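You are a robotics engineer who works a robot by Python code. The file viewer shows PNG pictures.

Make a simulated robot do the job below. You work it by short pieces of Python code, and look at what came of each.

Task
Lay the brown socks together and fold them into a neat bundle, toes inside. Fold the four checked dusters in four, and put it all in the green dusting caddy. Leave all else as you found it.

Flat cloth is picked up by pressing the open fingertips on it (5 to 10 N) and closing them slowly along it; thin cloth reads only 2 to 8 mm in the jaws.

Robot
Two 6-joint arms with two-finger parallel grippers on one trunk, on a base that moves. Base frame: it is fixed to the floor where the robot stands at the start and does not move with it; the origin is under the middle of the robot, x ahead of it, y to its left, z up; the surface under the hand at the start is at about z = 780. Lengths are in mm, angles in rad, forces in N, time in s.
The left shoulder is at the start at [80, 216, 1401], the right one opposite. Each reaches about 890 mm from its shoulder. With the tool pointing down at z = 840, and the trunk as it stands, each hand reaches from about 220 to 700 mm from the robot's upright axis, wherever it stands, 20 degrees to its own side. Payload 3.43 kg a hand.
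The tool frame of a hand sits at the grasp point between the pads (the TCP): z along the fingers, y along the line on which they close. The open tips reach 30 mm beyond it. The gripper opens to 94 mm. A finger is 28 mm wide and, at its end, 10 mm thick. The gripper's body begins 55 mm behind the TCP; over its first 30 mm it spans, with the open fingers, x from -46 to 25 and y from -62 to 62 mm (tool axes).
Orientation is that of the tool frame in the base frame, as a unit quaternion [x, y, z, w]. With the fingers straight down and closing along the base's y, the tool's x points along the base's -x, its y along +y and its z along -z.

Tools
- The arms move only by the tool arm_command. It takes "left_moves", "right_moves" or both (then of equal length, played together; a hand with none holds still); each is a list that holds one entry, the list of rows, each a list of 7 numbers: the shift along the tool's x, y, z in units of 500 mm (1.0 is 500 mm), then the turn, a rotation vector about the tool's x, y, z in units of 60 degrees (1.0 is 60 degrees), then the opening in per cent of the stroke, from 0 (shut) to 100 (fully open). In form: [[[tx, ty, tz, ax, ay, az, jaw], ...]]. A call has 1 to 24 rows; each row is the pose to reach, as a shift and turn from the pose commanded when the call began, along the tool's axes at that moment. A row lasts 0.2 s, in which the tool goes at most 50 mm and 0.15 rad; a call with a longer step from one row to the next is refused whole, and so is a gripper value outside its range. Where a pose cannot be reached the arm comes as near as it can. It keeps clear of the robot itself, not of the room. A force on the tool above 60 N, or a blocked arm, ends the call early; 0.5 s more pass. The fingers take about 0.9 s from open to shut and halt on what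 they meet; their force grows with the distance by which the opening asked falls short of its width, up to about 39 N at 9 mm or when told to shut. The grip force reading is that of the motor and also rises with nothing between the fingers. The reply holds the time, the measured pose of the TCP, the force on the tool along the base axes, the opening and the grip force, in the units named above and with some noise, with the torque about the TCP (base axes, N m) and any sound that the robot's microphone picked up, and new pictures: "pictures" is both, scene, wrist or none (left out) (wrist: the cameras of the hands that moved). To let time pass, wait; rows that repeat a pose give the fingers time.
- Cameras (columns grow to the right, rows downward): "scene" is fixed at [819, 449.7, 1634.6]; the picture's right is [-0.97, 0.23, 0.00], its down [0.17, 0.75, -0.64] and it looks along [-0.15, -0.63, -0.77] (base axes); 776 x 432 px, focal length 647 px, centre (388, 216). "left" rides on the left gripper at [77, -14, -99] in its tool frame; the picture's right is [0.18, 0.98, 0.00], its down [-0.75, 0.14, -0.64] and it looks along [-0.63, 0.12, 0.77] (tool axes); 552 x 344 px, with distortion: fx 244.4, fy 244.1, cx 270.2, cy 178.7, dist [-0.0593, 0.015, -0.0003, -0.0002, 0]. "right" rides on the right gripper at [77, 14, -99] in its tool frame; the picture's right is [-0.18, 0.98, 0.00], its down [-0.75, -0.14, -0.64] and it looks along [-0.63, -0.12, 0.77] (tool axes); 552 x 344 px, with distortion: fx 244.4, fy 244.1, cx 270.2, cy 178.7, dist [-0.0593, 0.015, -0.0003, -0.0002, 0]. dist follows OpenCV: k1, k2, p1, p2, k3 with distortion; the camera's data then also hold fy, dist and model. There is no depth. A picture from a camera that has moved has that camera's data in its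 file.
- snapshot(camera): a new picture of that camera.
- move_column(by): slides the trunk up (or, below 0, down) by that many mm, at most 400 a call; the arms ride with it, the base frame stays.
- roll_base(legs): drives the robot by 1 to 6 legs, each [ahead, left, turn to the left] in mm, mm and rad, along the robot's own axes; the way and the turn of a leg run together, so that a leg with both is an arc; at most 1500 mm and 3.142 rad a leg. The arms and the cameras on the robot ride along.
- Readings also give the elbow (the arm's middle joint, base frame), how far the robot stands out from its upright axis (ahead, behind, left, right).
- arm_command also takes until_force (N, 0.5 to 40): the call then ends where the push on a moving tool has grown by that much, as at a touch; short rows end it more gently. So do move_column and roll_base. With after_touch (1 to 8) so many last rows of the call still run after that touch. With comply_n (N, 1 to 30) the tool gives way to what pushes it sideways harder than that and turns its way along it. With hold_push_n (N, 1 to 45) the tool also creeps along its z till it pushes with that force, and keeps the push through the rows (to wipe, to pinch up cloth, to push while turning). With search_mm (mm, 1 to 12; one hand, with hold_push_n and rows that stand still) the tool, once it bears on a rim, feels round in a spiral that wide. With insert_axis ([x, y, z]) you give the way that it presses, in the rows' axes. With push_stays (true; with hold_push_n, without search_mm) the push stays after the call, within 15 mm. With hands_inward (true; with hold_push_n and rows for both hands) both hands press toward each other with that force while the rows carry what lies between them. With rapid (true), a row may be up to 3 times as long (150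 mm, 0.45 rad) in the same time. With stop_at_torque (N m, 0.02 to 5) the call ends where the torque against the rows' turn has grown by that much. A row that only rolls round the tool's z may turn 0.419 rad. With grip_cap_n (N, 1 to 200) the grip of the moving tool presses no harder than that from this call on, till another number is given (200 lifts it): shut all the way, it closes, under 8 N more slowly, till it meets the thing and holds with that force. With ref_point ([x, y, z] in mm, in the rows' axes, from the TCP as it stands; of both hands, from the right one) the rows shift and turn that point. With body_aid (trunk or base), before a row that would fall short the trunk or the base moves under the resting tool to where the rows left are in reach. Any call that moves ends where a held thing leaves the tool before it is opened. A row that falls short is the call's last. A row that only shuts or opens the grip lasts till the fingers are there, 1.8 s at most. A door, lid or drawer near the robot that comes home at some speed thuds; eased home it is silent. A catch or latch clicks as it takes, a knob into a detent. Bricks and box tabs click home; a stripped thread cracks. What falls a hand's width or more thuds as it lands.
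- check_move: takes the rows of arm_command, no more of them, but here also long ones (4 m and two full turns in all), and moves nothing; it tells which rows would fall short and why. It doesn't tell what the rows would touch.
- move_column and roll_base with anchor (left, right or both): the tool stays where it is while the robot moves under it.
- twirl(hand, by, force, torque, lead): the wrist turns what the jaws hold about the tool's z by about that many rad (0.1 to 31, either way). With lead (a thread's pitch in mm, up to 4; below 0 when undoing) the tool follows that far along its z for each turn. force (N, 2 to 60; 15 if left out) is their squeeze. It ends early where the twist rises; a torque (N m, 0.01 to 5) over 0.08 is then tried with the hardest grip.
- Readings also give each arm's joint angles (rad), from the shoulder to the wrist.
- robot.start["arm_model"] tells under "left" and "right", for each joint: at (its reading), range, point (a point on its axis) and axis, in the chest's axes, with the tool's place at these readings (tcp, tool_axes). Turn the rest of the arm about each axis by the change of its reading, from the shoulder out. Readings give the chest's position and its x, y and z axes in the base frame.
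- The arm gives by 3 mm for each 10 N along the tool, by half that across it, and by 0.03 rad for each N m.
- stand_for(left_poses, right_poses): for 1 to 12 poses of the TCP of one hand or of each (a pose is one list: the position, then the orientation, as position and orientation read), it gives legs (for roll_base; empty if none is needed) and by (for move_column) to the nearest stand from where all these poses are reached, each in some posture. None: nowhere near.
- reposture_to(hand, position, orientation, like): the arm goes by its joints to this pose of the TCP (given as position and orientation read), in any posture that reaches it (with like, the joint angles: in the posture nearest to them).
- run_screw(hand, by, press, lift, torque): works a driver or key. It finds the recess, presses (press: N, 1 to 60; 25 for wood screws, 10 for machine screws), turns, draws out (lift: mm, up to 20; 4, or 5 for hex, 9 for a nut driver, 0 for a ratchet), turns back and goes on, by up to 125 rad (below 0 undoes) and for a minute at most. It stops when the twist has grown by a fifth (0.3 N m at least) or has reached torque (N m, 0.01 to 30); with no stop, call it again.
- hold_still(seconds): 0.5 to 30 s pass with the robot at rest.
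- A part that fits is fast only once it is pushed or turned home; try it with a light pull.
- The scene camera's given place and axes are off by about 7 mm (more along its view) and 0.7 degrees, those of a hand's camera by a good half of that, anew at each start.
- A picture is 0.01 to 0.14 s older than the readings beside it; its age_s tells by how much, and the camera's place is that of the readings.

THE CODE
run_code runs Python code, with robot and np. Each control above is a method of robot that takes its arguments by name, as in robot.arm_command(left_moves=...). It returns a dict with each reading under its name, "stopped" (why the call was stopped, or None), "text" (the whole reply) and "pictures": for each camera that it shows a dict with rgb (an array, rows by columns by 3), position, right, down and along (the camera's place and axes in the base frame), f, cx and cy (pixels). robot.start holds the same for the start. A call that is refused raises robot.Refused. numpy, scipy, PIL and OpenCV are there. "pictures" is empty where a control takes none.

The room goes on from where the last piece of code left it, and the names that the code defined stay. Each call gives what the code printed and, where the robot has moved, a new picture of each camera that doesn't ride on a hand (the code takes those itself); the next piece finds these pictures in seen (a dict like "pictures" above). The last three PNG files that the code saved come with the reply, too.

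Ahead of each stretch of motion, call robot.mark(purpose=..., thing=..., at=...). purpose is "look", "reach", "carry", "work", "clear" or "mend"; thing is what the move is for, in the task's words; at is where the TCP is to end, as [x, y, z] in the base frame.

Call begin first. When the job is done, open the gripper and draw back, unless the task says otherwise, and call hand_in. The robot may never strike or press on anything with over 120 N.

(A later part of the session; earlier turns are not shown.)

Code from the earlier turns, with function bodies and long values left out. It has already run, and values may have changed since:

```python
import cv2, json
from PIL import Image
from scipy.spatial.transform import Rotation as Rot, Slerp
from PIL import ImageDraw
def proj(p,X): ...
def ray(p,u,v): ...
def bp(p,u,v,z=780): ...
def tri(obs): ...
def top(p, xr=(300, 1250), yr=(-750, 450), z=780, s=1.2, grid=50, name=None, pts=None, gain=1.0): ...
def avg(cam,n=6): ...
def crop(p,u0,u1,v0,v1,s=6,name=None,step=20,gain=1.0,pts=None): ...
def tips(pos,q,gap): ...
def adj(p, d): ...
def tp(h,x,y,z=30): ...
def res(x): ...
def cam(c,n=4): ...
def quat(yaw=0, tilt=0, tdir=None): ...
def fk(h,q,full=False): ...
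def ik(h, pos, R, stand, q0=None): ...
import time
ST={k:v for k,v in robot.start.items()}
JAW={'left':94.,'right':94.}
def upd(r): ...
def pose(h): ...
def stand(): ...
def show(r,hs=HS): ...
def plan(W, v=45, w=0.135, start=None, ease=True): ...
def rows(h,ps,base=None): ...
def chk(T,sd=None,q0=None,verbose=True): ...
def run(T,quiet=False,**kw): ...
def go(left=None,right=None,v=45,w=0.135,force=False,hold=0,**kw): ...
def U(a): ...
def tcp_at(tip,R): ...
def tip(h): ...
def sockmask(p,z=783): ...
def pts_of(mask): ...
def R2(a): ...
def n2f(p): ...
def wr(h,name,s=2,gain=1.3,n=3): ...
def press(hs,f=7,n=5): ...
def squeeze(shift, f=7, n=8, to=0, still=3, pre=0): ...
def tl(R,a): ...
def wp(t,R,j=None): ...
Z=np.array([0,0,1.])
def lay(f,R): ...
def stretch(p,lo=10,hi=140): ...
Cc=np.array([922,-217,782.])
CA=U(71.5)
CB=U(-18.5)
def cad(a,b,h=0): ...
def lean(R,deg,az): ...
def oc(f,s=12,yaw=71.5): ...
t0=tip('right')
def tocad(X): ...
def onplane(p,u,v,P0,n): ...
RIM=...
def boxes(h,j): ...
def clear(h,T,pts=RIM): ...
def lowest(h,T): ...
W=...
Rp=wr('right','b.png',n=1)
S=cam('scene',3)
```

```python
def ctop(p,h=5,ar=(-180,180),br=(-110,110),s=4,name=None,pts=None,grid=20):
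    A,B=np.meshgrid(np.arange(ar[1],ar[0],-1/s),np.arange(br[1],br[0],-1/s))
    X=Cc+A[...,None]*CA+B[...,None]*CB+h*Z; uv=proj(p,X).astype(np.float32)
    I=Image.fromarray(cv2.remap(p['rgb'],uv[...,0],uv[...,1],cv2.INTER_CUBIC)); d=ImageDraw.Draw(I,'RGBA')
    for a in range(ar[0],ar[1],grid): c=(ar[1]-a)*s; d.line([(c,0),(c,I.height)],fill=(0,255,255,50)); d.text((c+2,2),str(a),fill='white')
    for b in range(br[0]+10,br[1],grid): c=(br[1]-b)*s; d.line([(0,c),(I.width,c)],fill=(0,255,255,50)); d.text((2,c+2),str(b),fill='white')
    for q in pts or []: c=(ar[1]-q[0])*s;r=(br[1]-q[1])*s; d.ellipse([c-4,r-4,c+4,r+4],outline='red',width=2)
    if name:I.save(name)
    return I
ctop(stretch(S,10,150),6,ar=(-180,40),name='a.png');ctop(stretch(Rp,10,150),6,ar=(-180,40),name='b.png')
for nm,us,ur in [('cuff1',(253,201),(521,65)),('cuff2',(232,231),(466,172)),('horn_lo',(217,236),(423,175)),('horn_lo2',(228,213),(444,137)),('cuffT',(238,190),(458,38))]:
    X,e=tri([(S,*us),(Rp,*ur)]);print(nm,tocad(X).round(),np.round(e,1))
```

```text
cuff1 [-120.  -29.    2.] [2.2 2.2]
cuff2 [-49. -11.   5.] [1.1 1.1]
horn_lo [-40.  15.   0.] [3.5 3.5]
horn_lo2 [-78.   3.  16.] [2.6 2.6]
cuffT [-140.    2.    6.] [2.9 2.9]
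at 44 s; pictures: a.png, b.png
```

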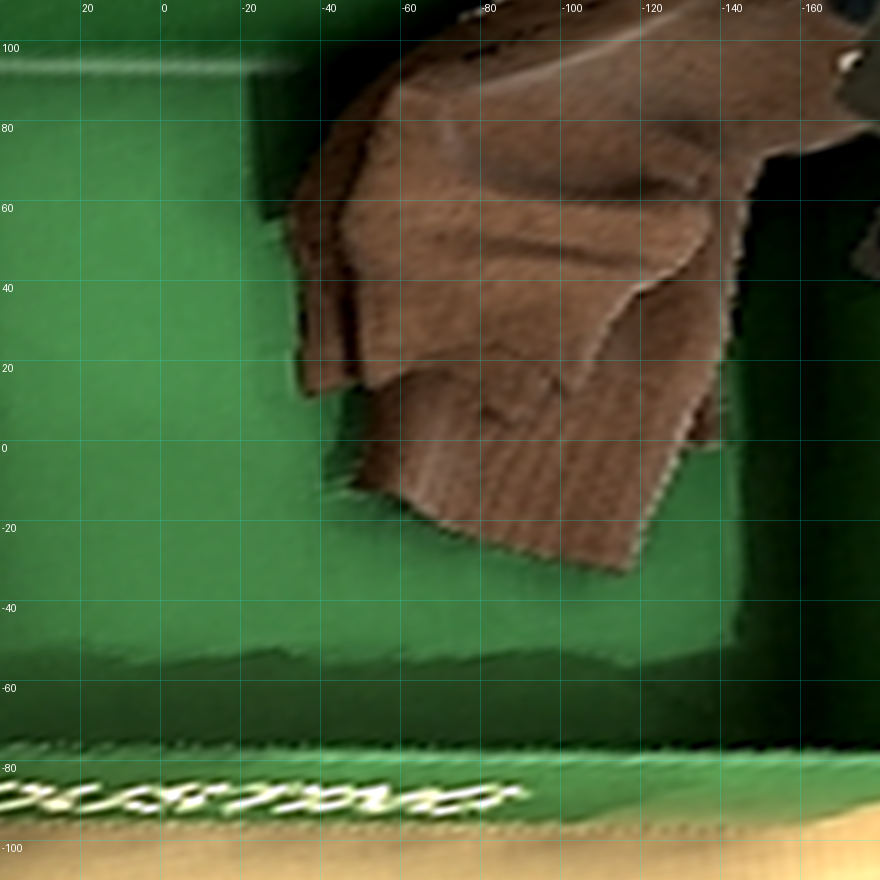

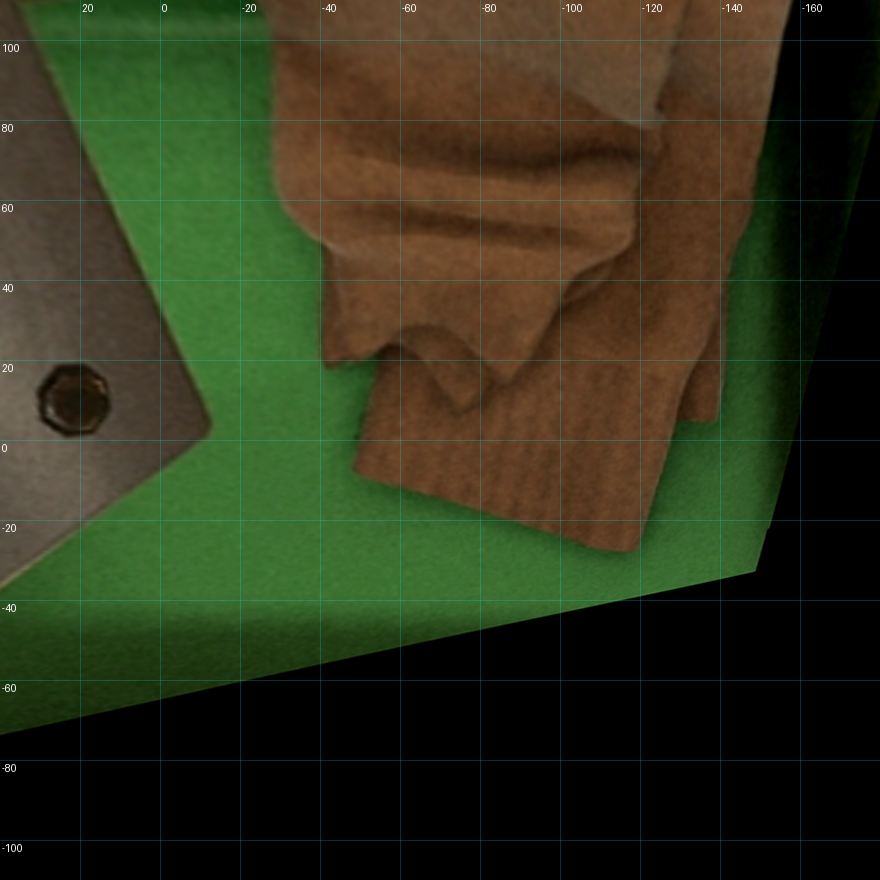

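```python
def boxes(h,j):
    sy=-14 if h=='left' else 14
    return {'fing':([-14,-j/2-16,-40],[14,j/2+16,30]),'carr':([-18,-j/2-26,-58],[22,j/2+26,-38]),'body':([-25,-62,-125],[27,62,-55]),'back':([-46,-25,-105],[-20,25,-55]),'cam':([55,sy-22,-128],[105,sy+22,-82]),'wrist':([-50,-50,-255],[50,50,-125])}
W=[wp(cad(-93,48,98),oc(34,14)),wp(cad(-85,10,64),oc(30,12)),wp(cad(-80,-8,30),oc(30,10))]
print(clear('right',plan({'right':W})['right']))
robot.mark(purpose='work',thing='brown socks',at=list(map(float,W[-1][0])))
r=go(right=W,v=16,w=0.1)
Rp=wr('right','b.png',n=1);S=cam('scene',3);crop(stretch(S,10,150),130,320,120,290,s=6,name='a.png',step=20)
```

```text
(8.4, 'body', 3)
right 9 rows; worst ik 0.0 at 0 last 0.0 min elbow z 1072 max dq 0.09 end q [ 0.54  0.64  0.    0.86 -0.3  -1.03 -1.26]
t 46.2 stopped: None chest [  83.6   39.5   22.1 1340.8]
  right [876.7, -280.9, 837.4] F [-0.6, 0.8, -0.8] gap 7.5 gf 7.7 q [0.536, 0.644, 0.0, 0.852, -0.309, -1.033, -1.255] el [483.0, -167.0, 1073.0]
  | right joints allow a turn about the tool's z of: [4.189, -1.745]
at 46 s; pictures: scene, b.png, a.png
```

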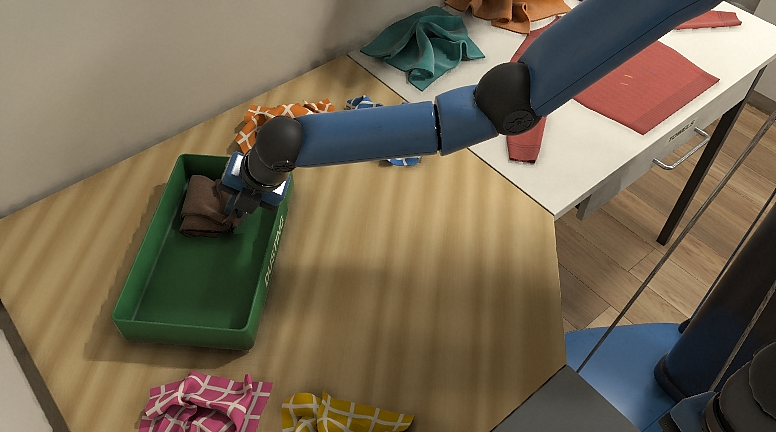

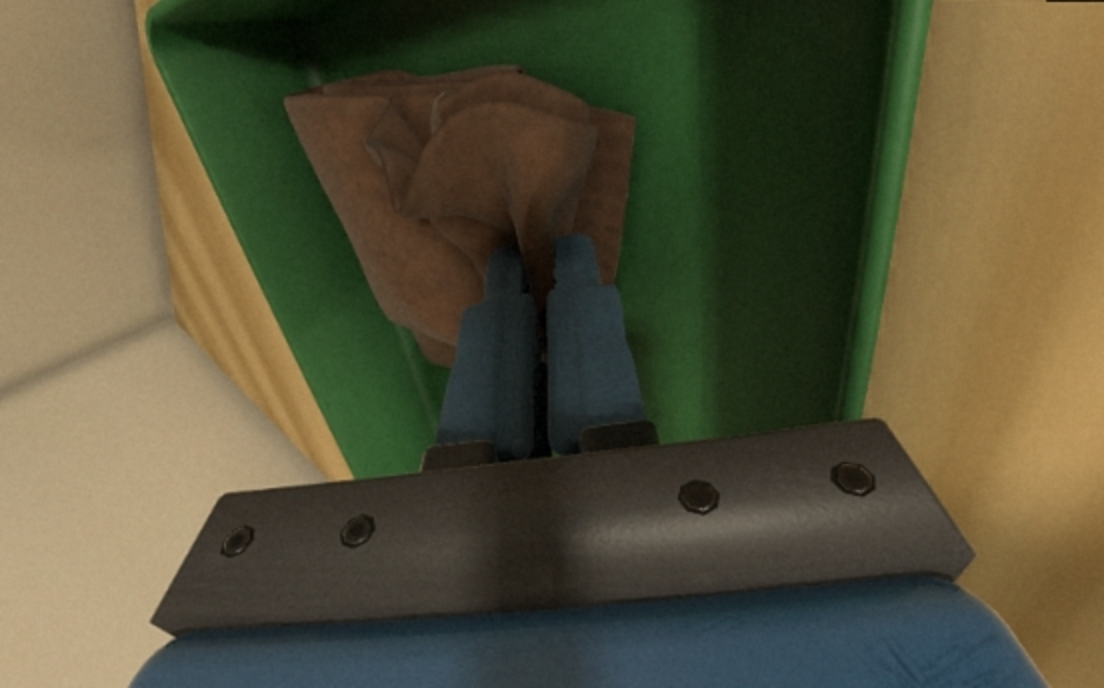

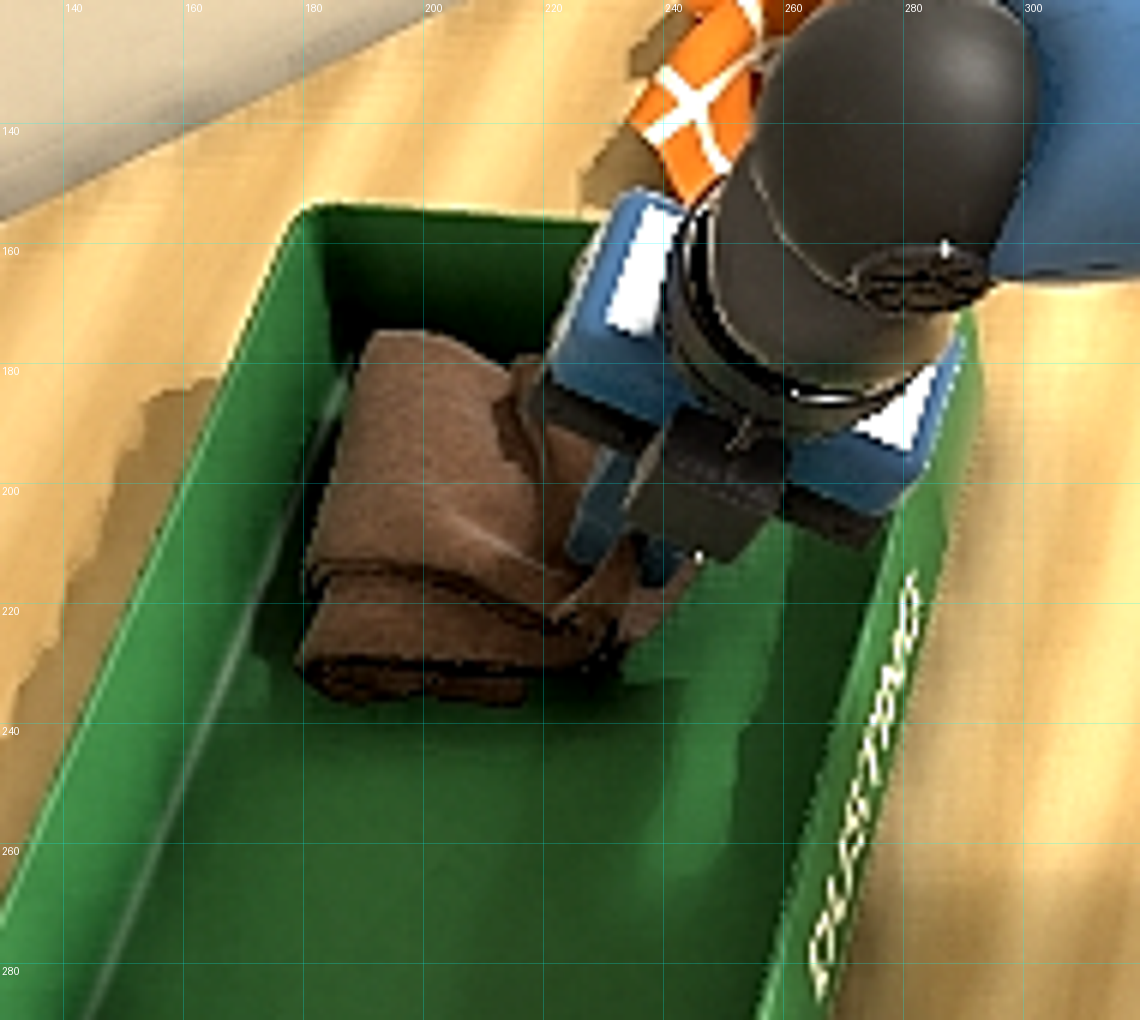

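```python
W=[wp(cad(-80,-9,29),oc(30,10),22),wp(cad(-80,-28,38),oc(30,10),24),wp(cad(-82,-48,75),oc(28,8),30)]
print(clear('right',plan({'right':W})['right']))
robot.mark(purpose='clear',thing='brown socks',at=list(map(float,W[-1][0])))
T=plan({'right':W[:1]},v=10);T['right']=T['right'][-1:]
r=run(T)
Wv=wp([590,-330,900],quat(-50,5,-35),40)
r=go(right=W[1:]+[wp(cad(-90,-140,120),lean(quat(30),20,-20),36),Wv],v=[10,25,45,45],w=0.145)
Rp=wr('right','b.png',n=3);S=cam('scene',3);crop(stretch(S,10,150),130,320,120,290,s=6,name='a.png',step=20)
```

```text
(7.8, 'body', 0)
t 46.8 stopped: None chest [  83.5   39.6   22.1 1340.8]
  right [876.0, -279.8, 837.3] F [-0.8, 1.1, -1.3] gap 22.4 gf 0.0 q [0.536, 0.634, 0.0, 0.869, -0.3, -1.03, -1.255] el [480.0, -167.0, 1071.0]
  | right joints allow a turn about the tool's z of: [4.189, -1.745]
right 20 rows; worst ik 14.3 at 19 last 14.3 min elbow z 987 max dq 0.13 end q [ 0.9   0.13  0.    2.   -0.01 -1.99  0.36]
Traceback (most recent call last):
  File "code30", line 8, in <module>
    r=go(right=W[1:]+[wp(cad(-90,-140,120),lean(quat(30),20,-20),36),Wv],v=[10,25,45,45],w=0.145)
  File "code9", line 70, in go
    if not ok and not force: raise RuntimeError('out of reach')
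                             ^^^^^^^^^^^^^^^^^^^^^^^^^^^^^^^^^^
RuntimeError: out of reach
at 47 s; pictures: scene
```

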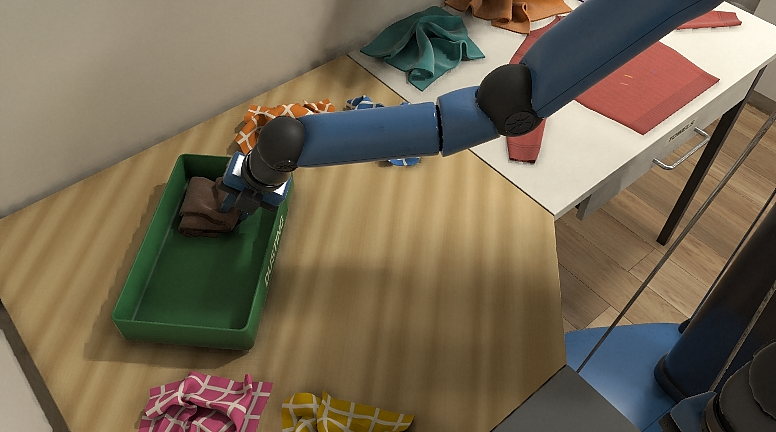

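```python
def shoulder(h,sd):
    a=np.radians(sd[2]); return np.r_[np.array(sd[:2])+R2(a)@[80,216 if h=='left' else -216],sd[3]]
def autolean(T,sd=None):
    sd=sd or stand(); out={}
    for h in T:
        sh=shoulder(h,sd); q=np.array(ST[h+'_joint angles']); need=[]
        def mod(p,R,d):
            t=p+R.apply([0,0,30]); R2_=lean(R,d,np.degrees(np.arctan2(t[1]-sh[1],t[0]-sh[0]))); return tcp_at(t,R2_),R2_
        for p,R,j in T[h]:
            d=0
            while d<50:
                e,q2,_=ik(h,*mod(p,R,d),sd,q)
                if e<1 and q2[3]>0.32: break
                d+=2
            need.append(d);q=q2
        need=np.array(need,float)
        if need.max()>0:
            for i in range(len(need)-2,-1,-1): need[i]=max(need[i],need[i+1]-2.5)
            for i in range(1,len(need)): need[i]=max(need[i],need[i-1]-2.5)
            print(h,'extra tilt',need.round())
        out[h]=[(*mod(p,R,d),j) for (p,R,j),d in zip(T[h],need)]
    return out
def split(T):
    hs=list(T); prev={h:(*pose(h),JAW[h]) for h in hs}; out={h:[] for h in hs}
    for i in range(len(T[hs[0]])):
        k=int(np.ceil(max(max(np.linalg.norm(T[h][i][0]-prev[h][0])/49,(T[h][i][1]*prev[h][1].inv()).magnitude()/0.148,1e-6) for h in hs)))
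        for h in hs:
            a,b=prev[h],T[h][i]; sl=Slerp([0,1],Rot.concatenate([a[1],b[1]]))
            for m in range(1,k+1): s=m/k; out[h].append((a[0]+(b[0]-a[0])*s,sl(s),a[2]+(b[2]-a[2])*s))
            prev[h]=b
    return out
def prep(left=None,right=None,v=45,w=0.135,hold=0):
    W={h:x for h,x in(('left',left),('right',right)) if x}
    T=split(autolean(plan(W,v,w)))
    for h in T: T[h]+=[T[h][-1]]*hold
    ok,_=chk(T)
    for h in T:
        c=clear(h,T[h]); l=lowest(h,T[h]); print('  ',h,'rim',c,'low',l)
        ok&=c[0]>2 and l[0]>783
    if not ok: raise RuntimeError('path refused by my check')
    return T
def go(left=None,right=None,v=45,w=0.135,hold=0,**kw): return run(prep(left,right,v,w,hold),**kw)
def turn_to(deg,**kw):
    r=upd(robot.roll_base(legs=[[0,0,float(np.radians(deg-stand()[2]))]],**kw)); show(r); return r
def pre_turn(X,deg):
    # where a point must be now to land on X after the base has turned to deg
    sd=stand(); return np.r_[np.array(sd[:2])+R2(np.radians(sd[2]-deg))@(np.array(X[:2])-sd[:2]),X[2]]
hv=pre_turn([655,-385,885],0); print(hv)
robot.mark(purpose='clear',thing='brown socks',at=list(map(float,hv+30*Z)))
r=go(right=W[1:]+[wp(cad(-60,-85,108),lean(quat(50),20,-10),20),wp(hv,quat(10,4),8)],v=[10,25,45,45],w=0.14)
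robot.mark(purpose='reach',thing='blue checked duster',at=[668,-403,815])
turn_to(0)
Rp=wr('right','b.png',n=3);S=cam('scene',3);crop(stretch(S,10,150),130,320,120,290,s=6,name='a.png',step=20)
```

```text
[ 772.63 -139.26  885.  ]
right 14 rows; worst ik 0.0 at 11 last 0.0 min elbow z 1039 max dq 0.16 end q [ 0.41  0.51  0.    1.43  0.01 -1.86 -0.19]
   right rim (11.9, 'carr', 1) low (849.3, 'carr', 0)
t 50.3 stopped: None chest [  83.6   39.5   22.1 1340.8]
  right [769.7, -139.8, 913.8] F [-1.1, 0.0, -0.3] gap 14.3 gf 0.1 q [0.407, 0.504, 0.0, 1.428, 0.01, -1.864, -0.197] el [446.0, -135.0, 1041.0]
  | right joints allow a turn about the tool's z of: [3.142, -2.793]
t 51.8 stopped: None chest [  83.2   37.8    0.2 1340.8]
  left [519.0, 150.0, 919.2] F [0.0, -1.5, -1.4] gap 47.9 gf 0.1 q [-0.298, -0.007, 0.0, 2.147, -0.023, -1.897, 0.031] el [196.0, 245.0, 978.0]
  right [653.1, -384.2, 913.5] F [-1.7, -0.4, -0.1] gap 8.8 gf 0.1 q [0.408, 0.504, 0.0, 1.428, 0.012, -1.864, -0.199] el [354.0, -258.0, 1041.0]
at 52 s; pictures: scene, b.png, a.png
```

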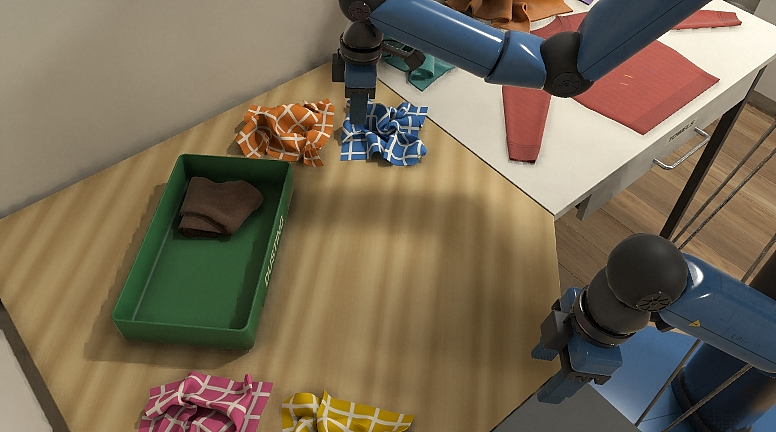

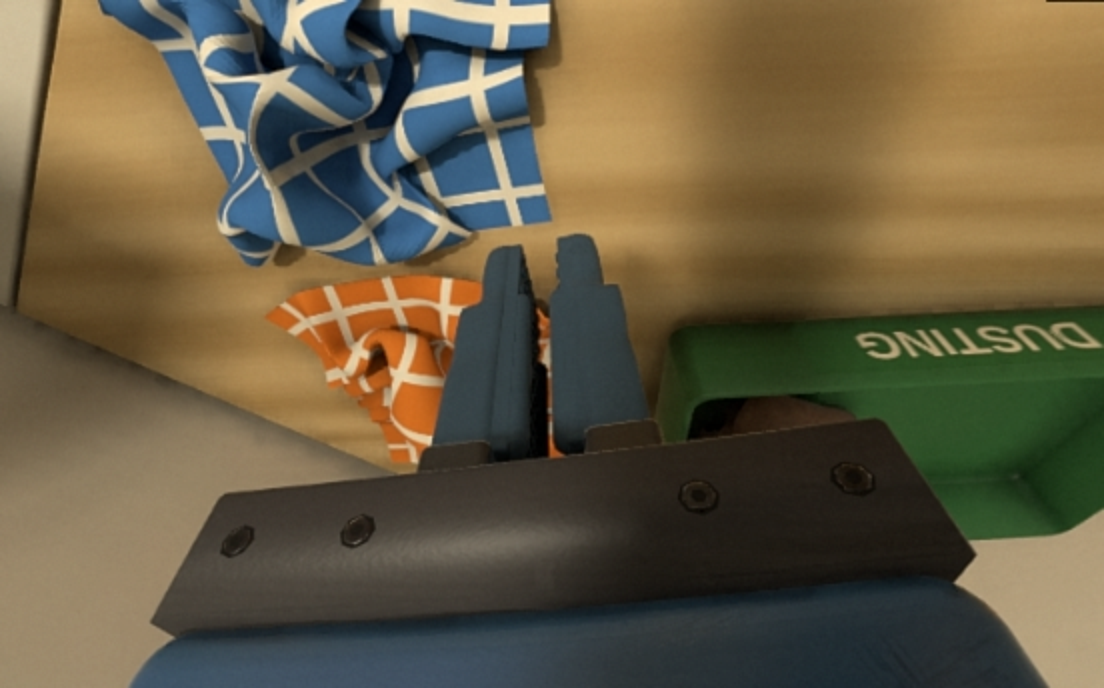

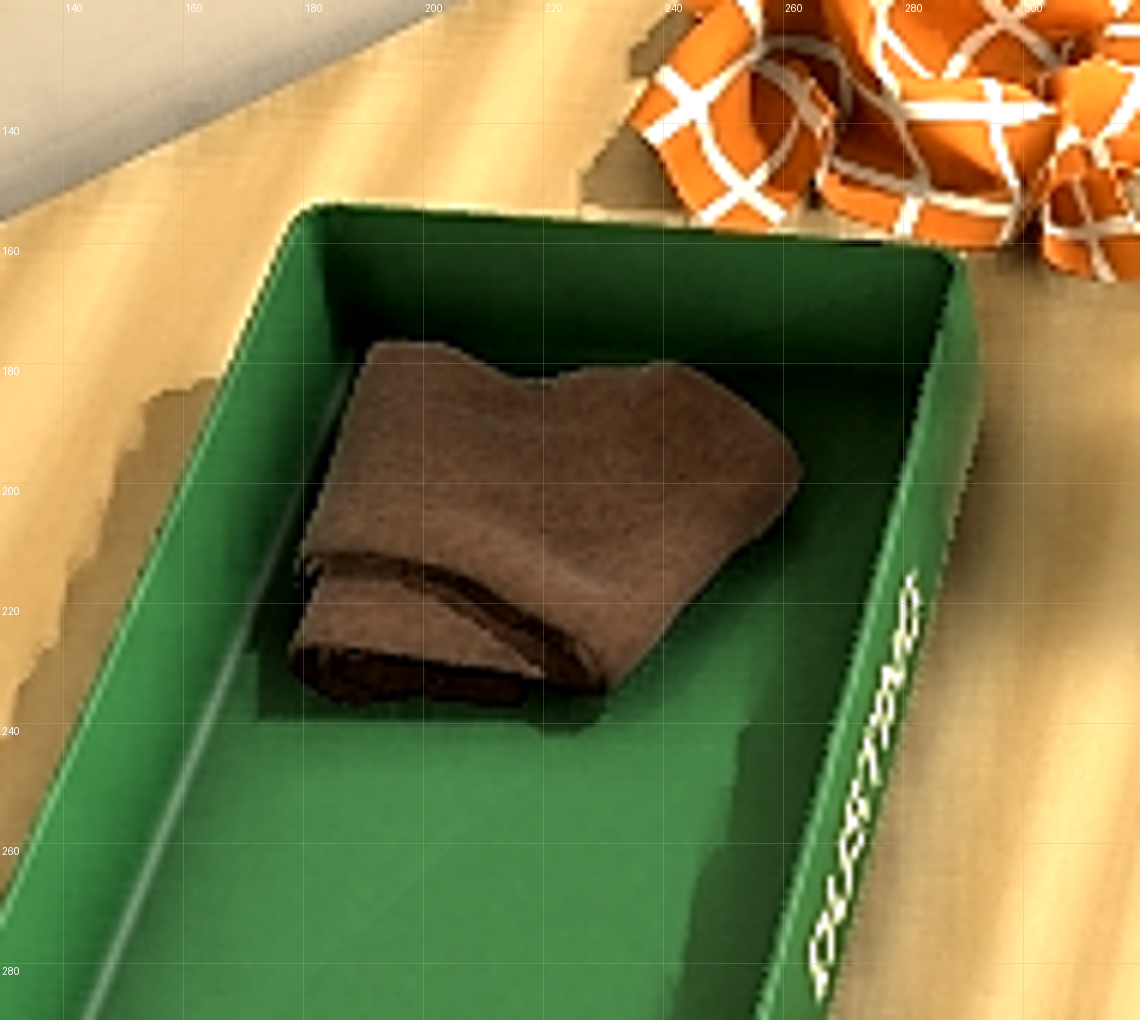

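```python
def pair(ps,xr,yr,z=782,s=3,name='top.png',pts=None,grid=25,gains=None):
    Is=[top(p,xr,yr,z=z,s=s,grid=grid,pts=pts,gain=(gains[i] if gains else 1.2)) for i,p in enumerate(ps)]
    I=Image.new('RGB',(sum(i.width for i in Is),Is[0].height)); x=0
    for i in Is: I.paste(i,(x,0)); x+=i.width
    I.save(name)
pair([S,Rp],(470,750),(-600,-330),s=2.8)
ctop(stretch(S,10,150),18,ar=(-180,40),name='a.png');
```

```text
at 52 s; pictures: top.png, a.png
```

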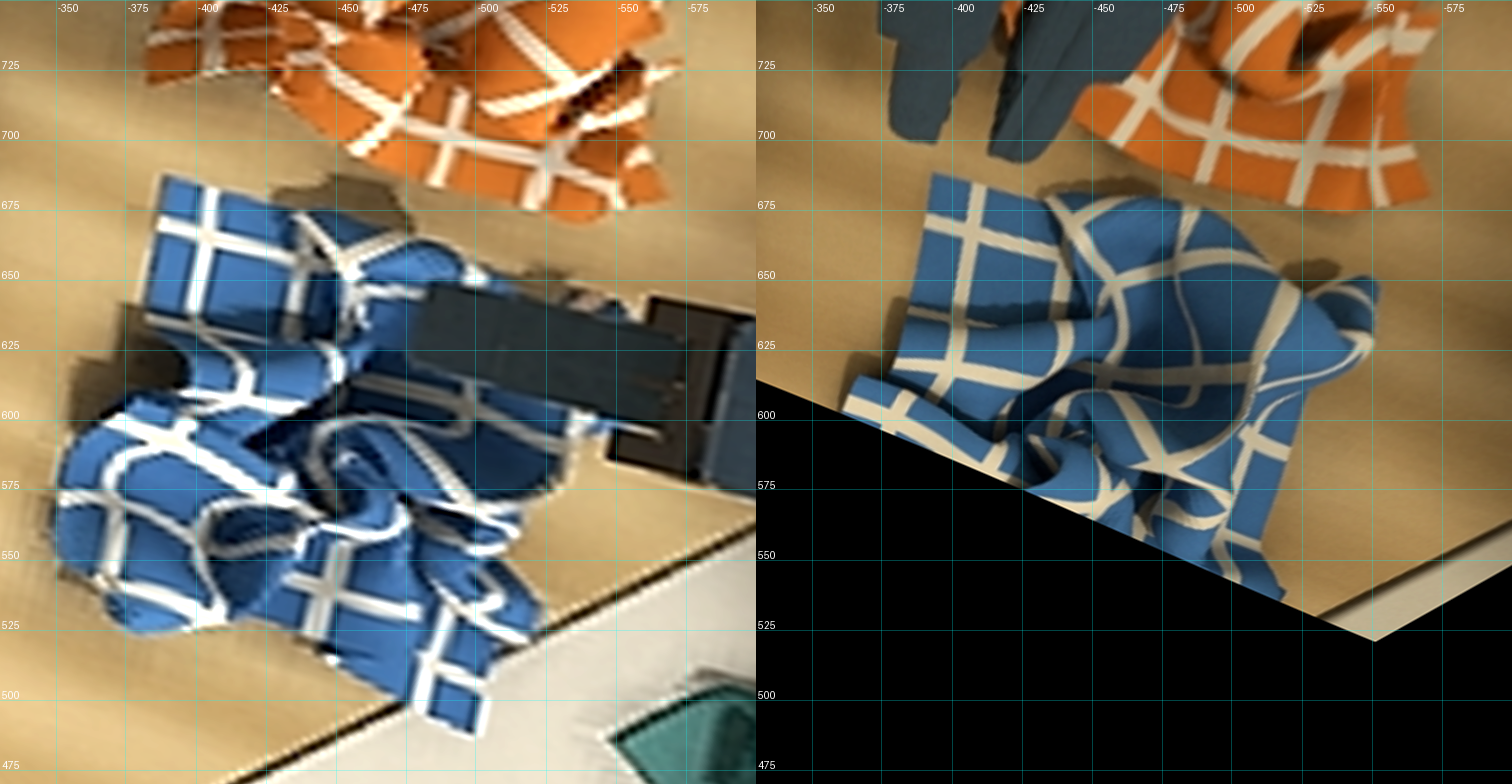

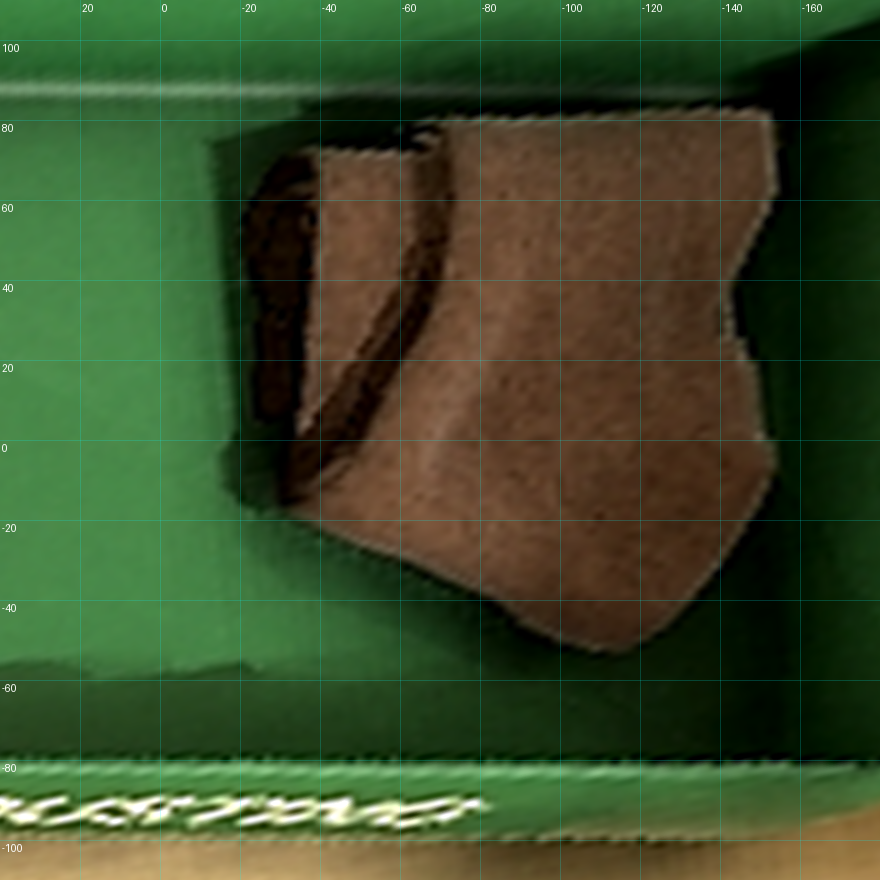

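```python
def slide(W,f=6,v=32,w=0.12,pre=4):
    T=plan(W,v,w)
    for h in T:
        p,R=pose(h); T[h]=[(p,R,JAW[h])]*pre+T[h]
    assert len(T[h])<=24,len(T[h])
    ok,_=chk(T); assert ok
    for h in T: c=clear(h,T[h]); assert c[0]>2,c
    r=upd(robot.arm_command(**{h+'_moves':[rows(h,T[h])] for h in T},hold_push_n=f))
    for h in T: JAW[h]=T[h][-1][2]
    show(r,list(T)); return r
robot.mark(purpose='reach',thing='blue checked duster',at=[666,-407,816])
r=go(right=[([666,-407,850],quat(-12),8),([666,-407,816],quat(-12),8)],v=[35,20])
robot.mark(purpose='carry',thing='blue checked duster',at=[660,-20,812])
z=pose('right')[0][2]
r=slide({'right':[([690,-330,z],quat(0),None),([685,-180,z],quat(18),None),([660,-20,z],quat(32),None)]})
Rp=wr('right','b.png',n=3);S=cam('scene',3)
```

```text
right 5 rows; worst ik 0.0 at 4 last 0.0 min elbow z 1046 max dq 0.16 end q [ 0.43  0.6   0.    0.95 -0.   -1.56 -0.22]
   right rim (82.1, 'body', 4) low (854.0, 'carr', 4)
t 53.3 stopped: None chest [  83.6   39.4    0.2 1340.8]
  right [666.6, -406.4, 816.9] F [0.7, -0.6, 1.1] gap 8.8 gf 0.1 q [0.433, 0.6, 0.0, 0.958, -0.003, -1.559, -0.222] el [378.0, -274.0, 1063.0]
  | right joints allow a turn about the tool's z of: [3.142, -2.793]
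right 18 rows; worst ik 0.0 at 4 last 0.0 min elbow z 1035 max dq 0.06 end q [-0.3   0.48  0.    1.16  0.   -1.64 -0.25]
t 57.3 stopped: None chest [  82.7   39.3    0.2 1340.8]
  right [660.6, -19.6, 811.5] F [-1.4, 0.1, 8.8] gap 6.8 gf 0.0 q [-0.304, 0.485, 0.0, 1.136, -0.005, -1.62, -0.251] el [356.0, -115.0, 1038.0]
  | right joints allow a turn about the tool's z of: [3.142, -2.618]
at 57 s; pictures: scene, b.png
```

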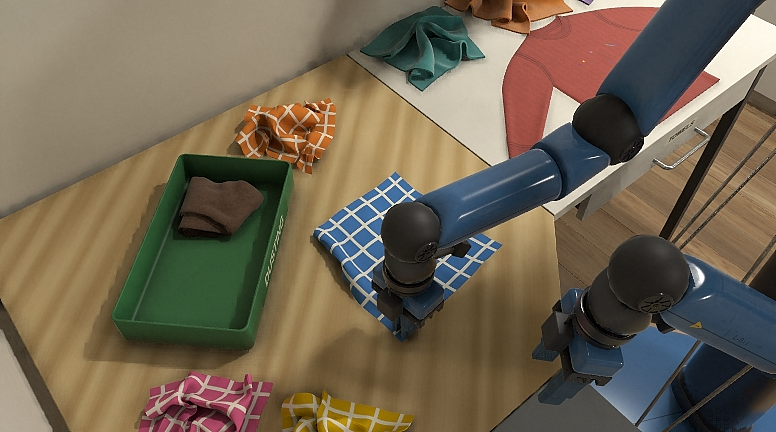

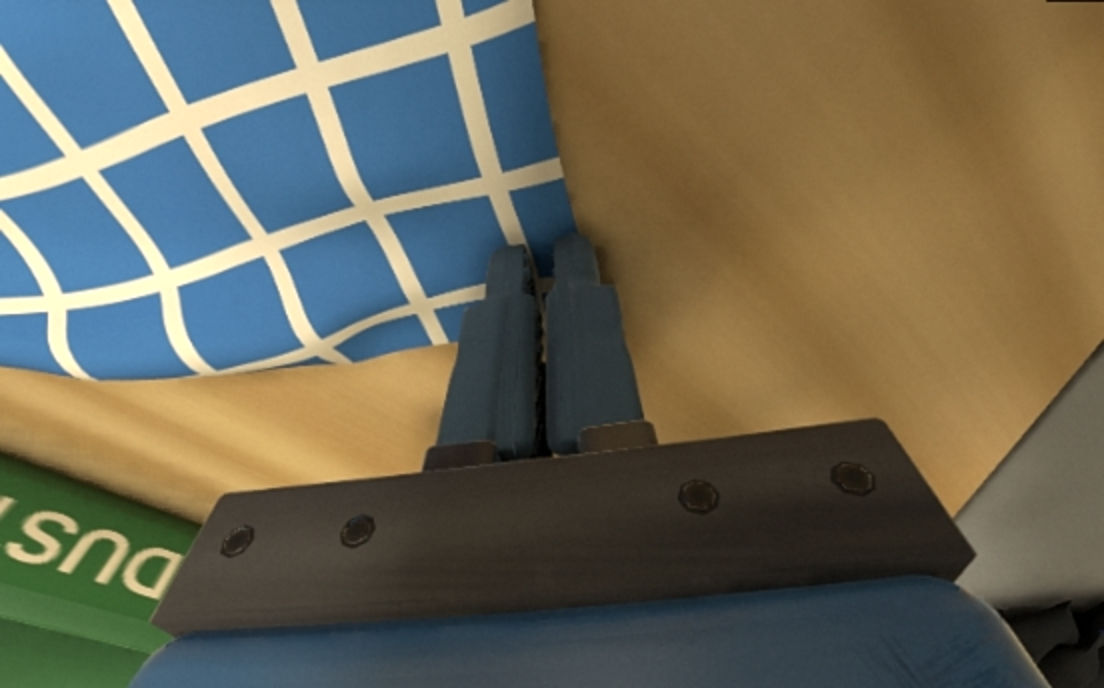

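```python
top(S,(420,850),(-420,100),z=782,s=2.6,name='top.png',gain=1.2);crop(S,220,520,85,350,s=4,name='a.png',gain=1.2)
```

```text
at 57 s; pictures: top.png, a.png
```

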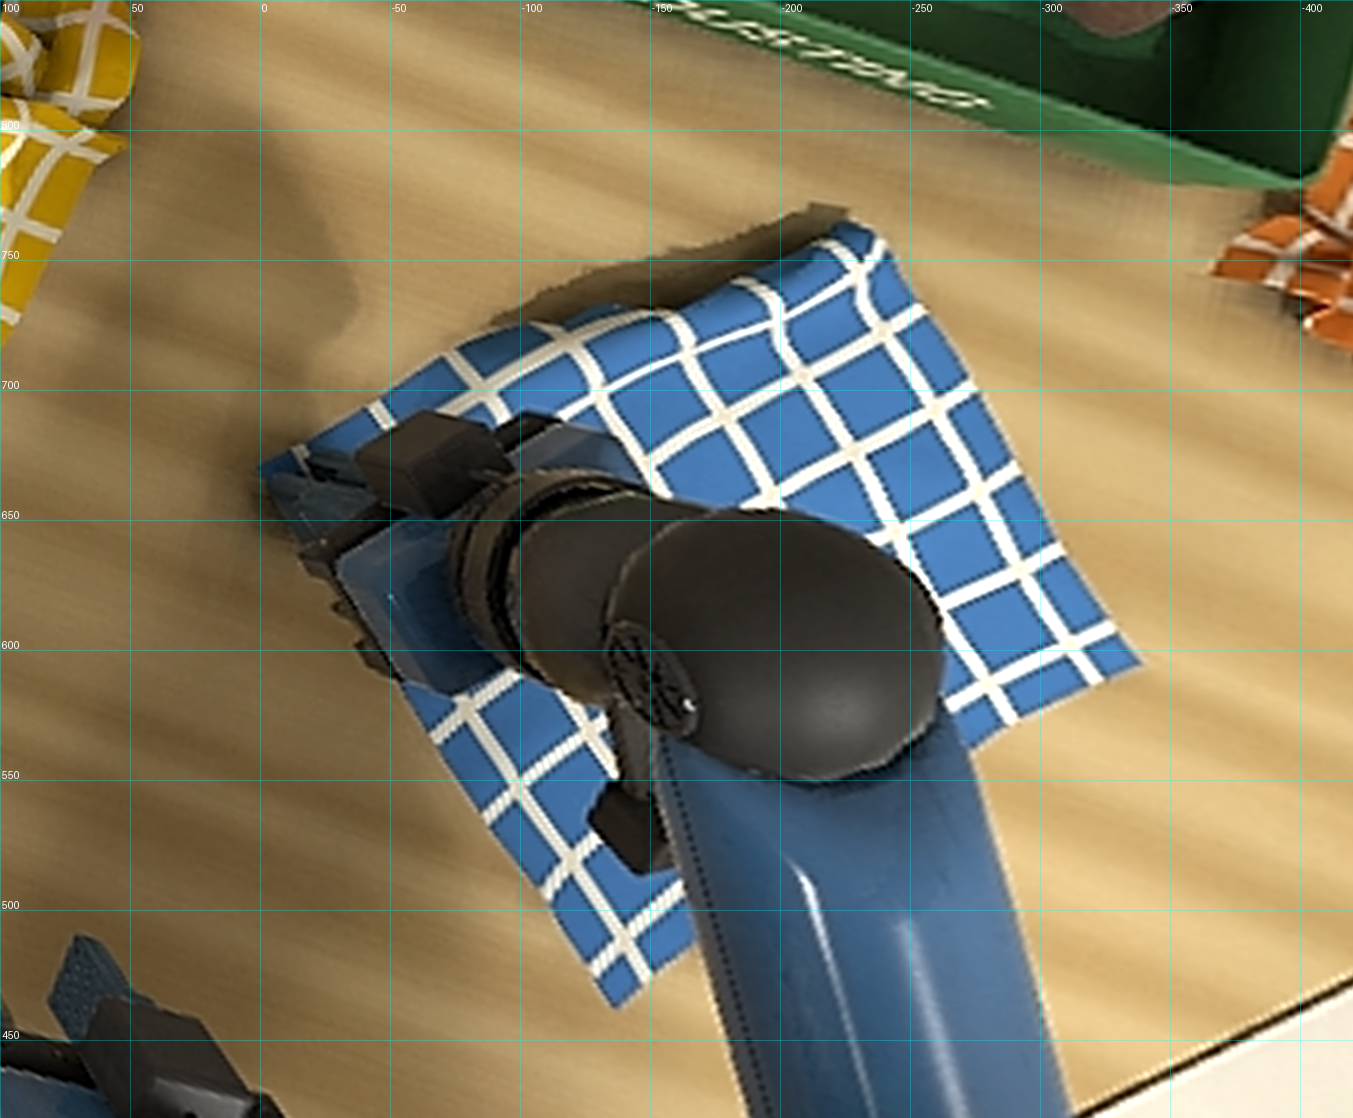

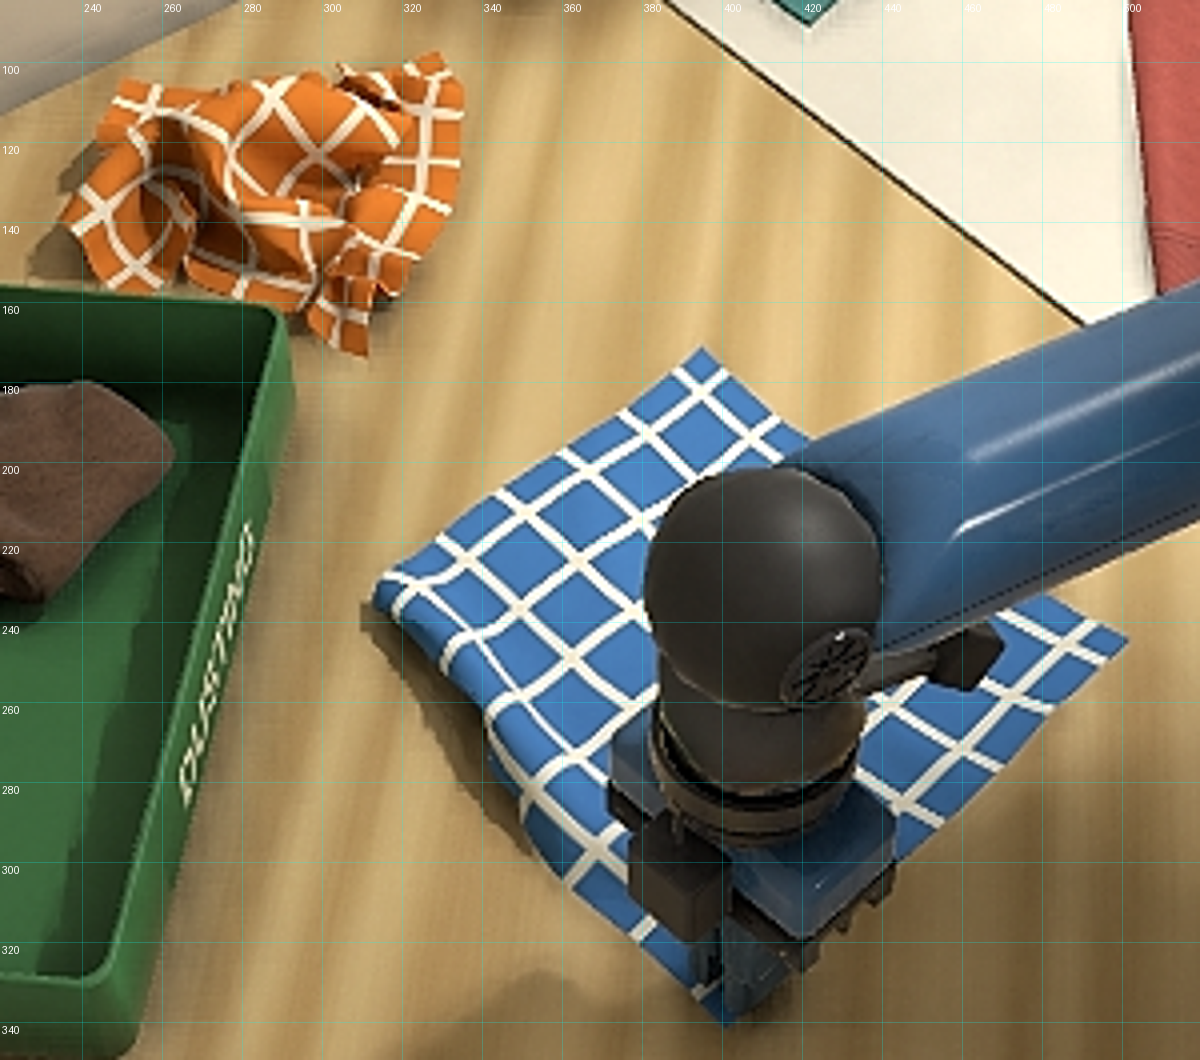

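```python
mL=np.array([565,-66,0.]);mR=np.array([702,-274,0.]);u=(mR-mL)/np.linalg.norm(mR-mL)
gL=mL+28*u;gR=mR-28*u; az=np.degrees(np.arctan2(u[1],u[0])); print(gL,gR,az)
pr,Rr_=pose('right');pl,Rl=pose('left')
robot.mark(purpose='reach',thing='blue checked duster',at=list(map(float,gR+820*Z)))
r=go(left=[(pl+[0,-5,-5],None,None),(gL+[-8,30,865],quat(az+6),42),(gL+825*Z,quat(az),42)],
     right=[(pr+25*Z,None,None),(gR+[-3,20,855],quat(az+170),42),(gR+825*Z,quat(az+180),42)],v=[20,45,25],w=0.145)
Rp=wr('right','b.png',n=2);Lp=wr('left','a.png',n=2)
pair([Lp,Rp],(500,780),(-320,-30),s=2.5,pts=[gL,gR])
```

```text
[580.4  -89.38   0.  ] [ 686.6  -250.62    0.  ] -56.62894799424711
left 15 rows; worst ik 0.0 at 1 last 0.0 min elbow z 978 max dq 0.12 end q [-0.69  0.56  0.    1.06  0.   -1.61 -0.3 ]
right 15 rows; worst ik 0.0 at 14 last 0.0 min elbow z 1031 max dq 0.19 end q [ 0.15  0.51  0.    1.14 -0.   -1.65 -2.29]
   left rim (214.5, 'body', 14) low (863.0, 'carr', 14)
   right rim (68.3, 'body', 14) low (860.5, 'carr', 0)
t 61.0 stopped: None chest [  83.6   39.3    0.2 1340.8]
  left [581.2, -89.4, 824.4] F [-0.6, -1.1, -1.2] gap 42.2 gf 0.1 q [-0.691, 0.559, 0.0, 1.054, 0.003, -1.614, -0.298] el [335.0, 114.0, 1053.0]
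  right [686.2, -250.1, 820.1] F [-1.9, -0.6, 0.6] gap 41.1 gf 0.0 q [0.147, 0.51, 0.0, 1.124, 0.005, -1.639, -2.297] el [371.0, -206.0, 1043.0]
  | left joints allow a turn about the tool's z of: [2.618, -3.316] | right joints allow a turn about the tool's z of: [5.236, -0.698]
at 61 s; pictures: scene, b.png, a.png, top.png
```

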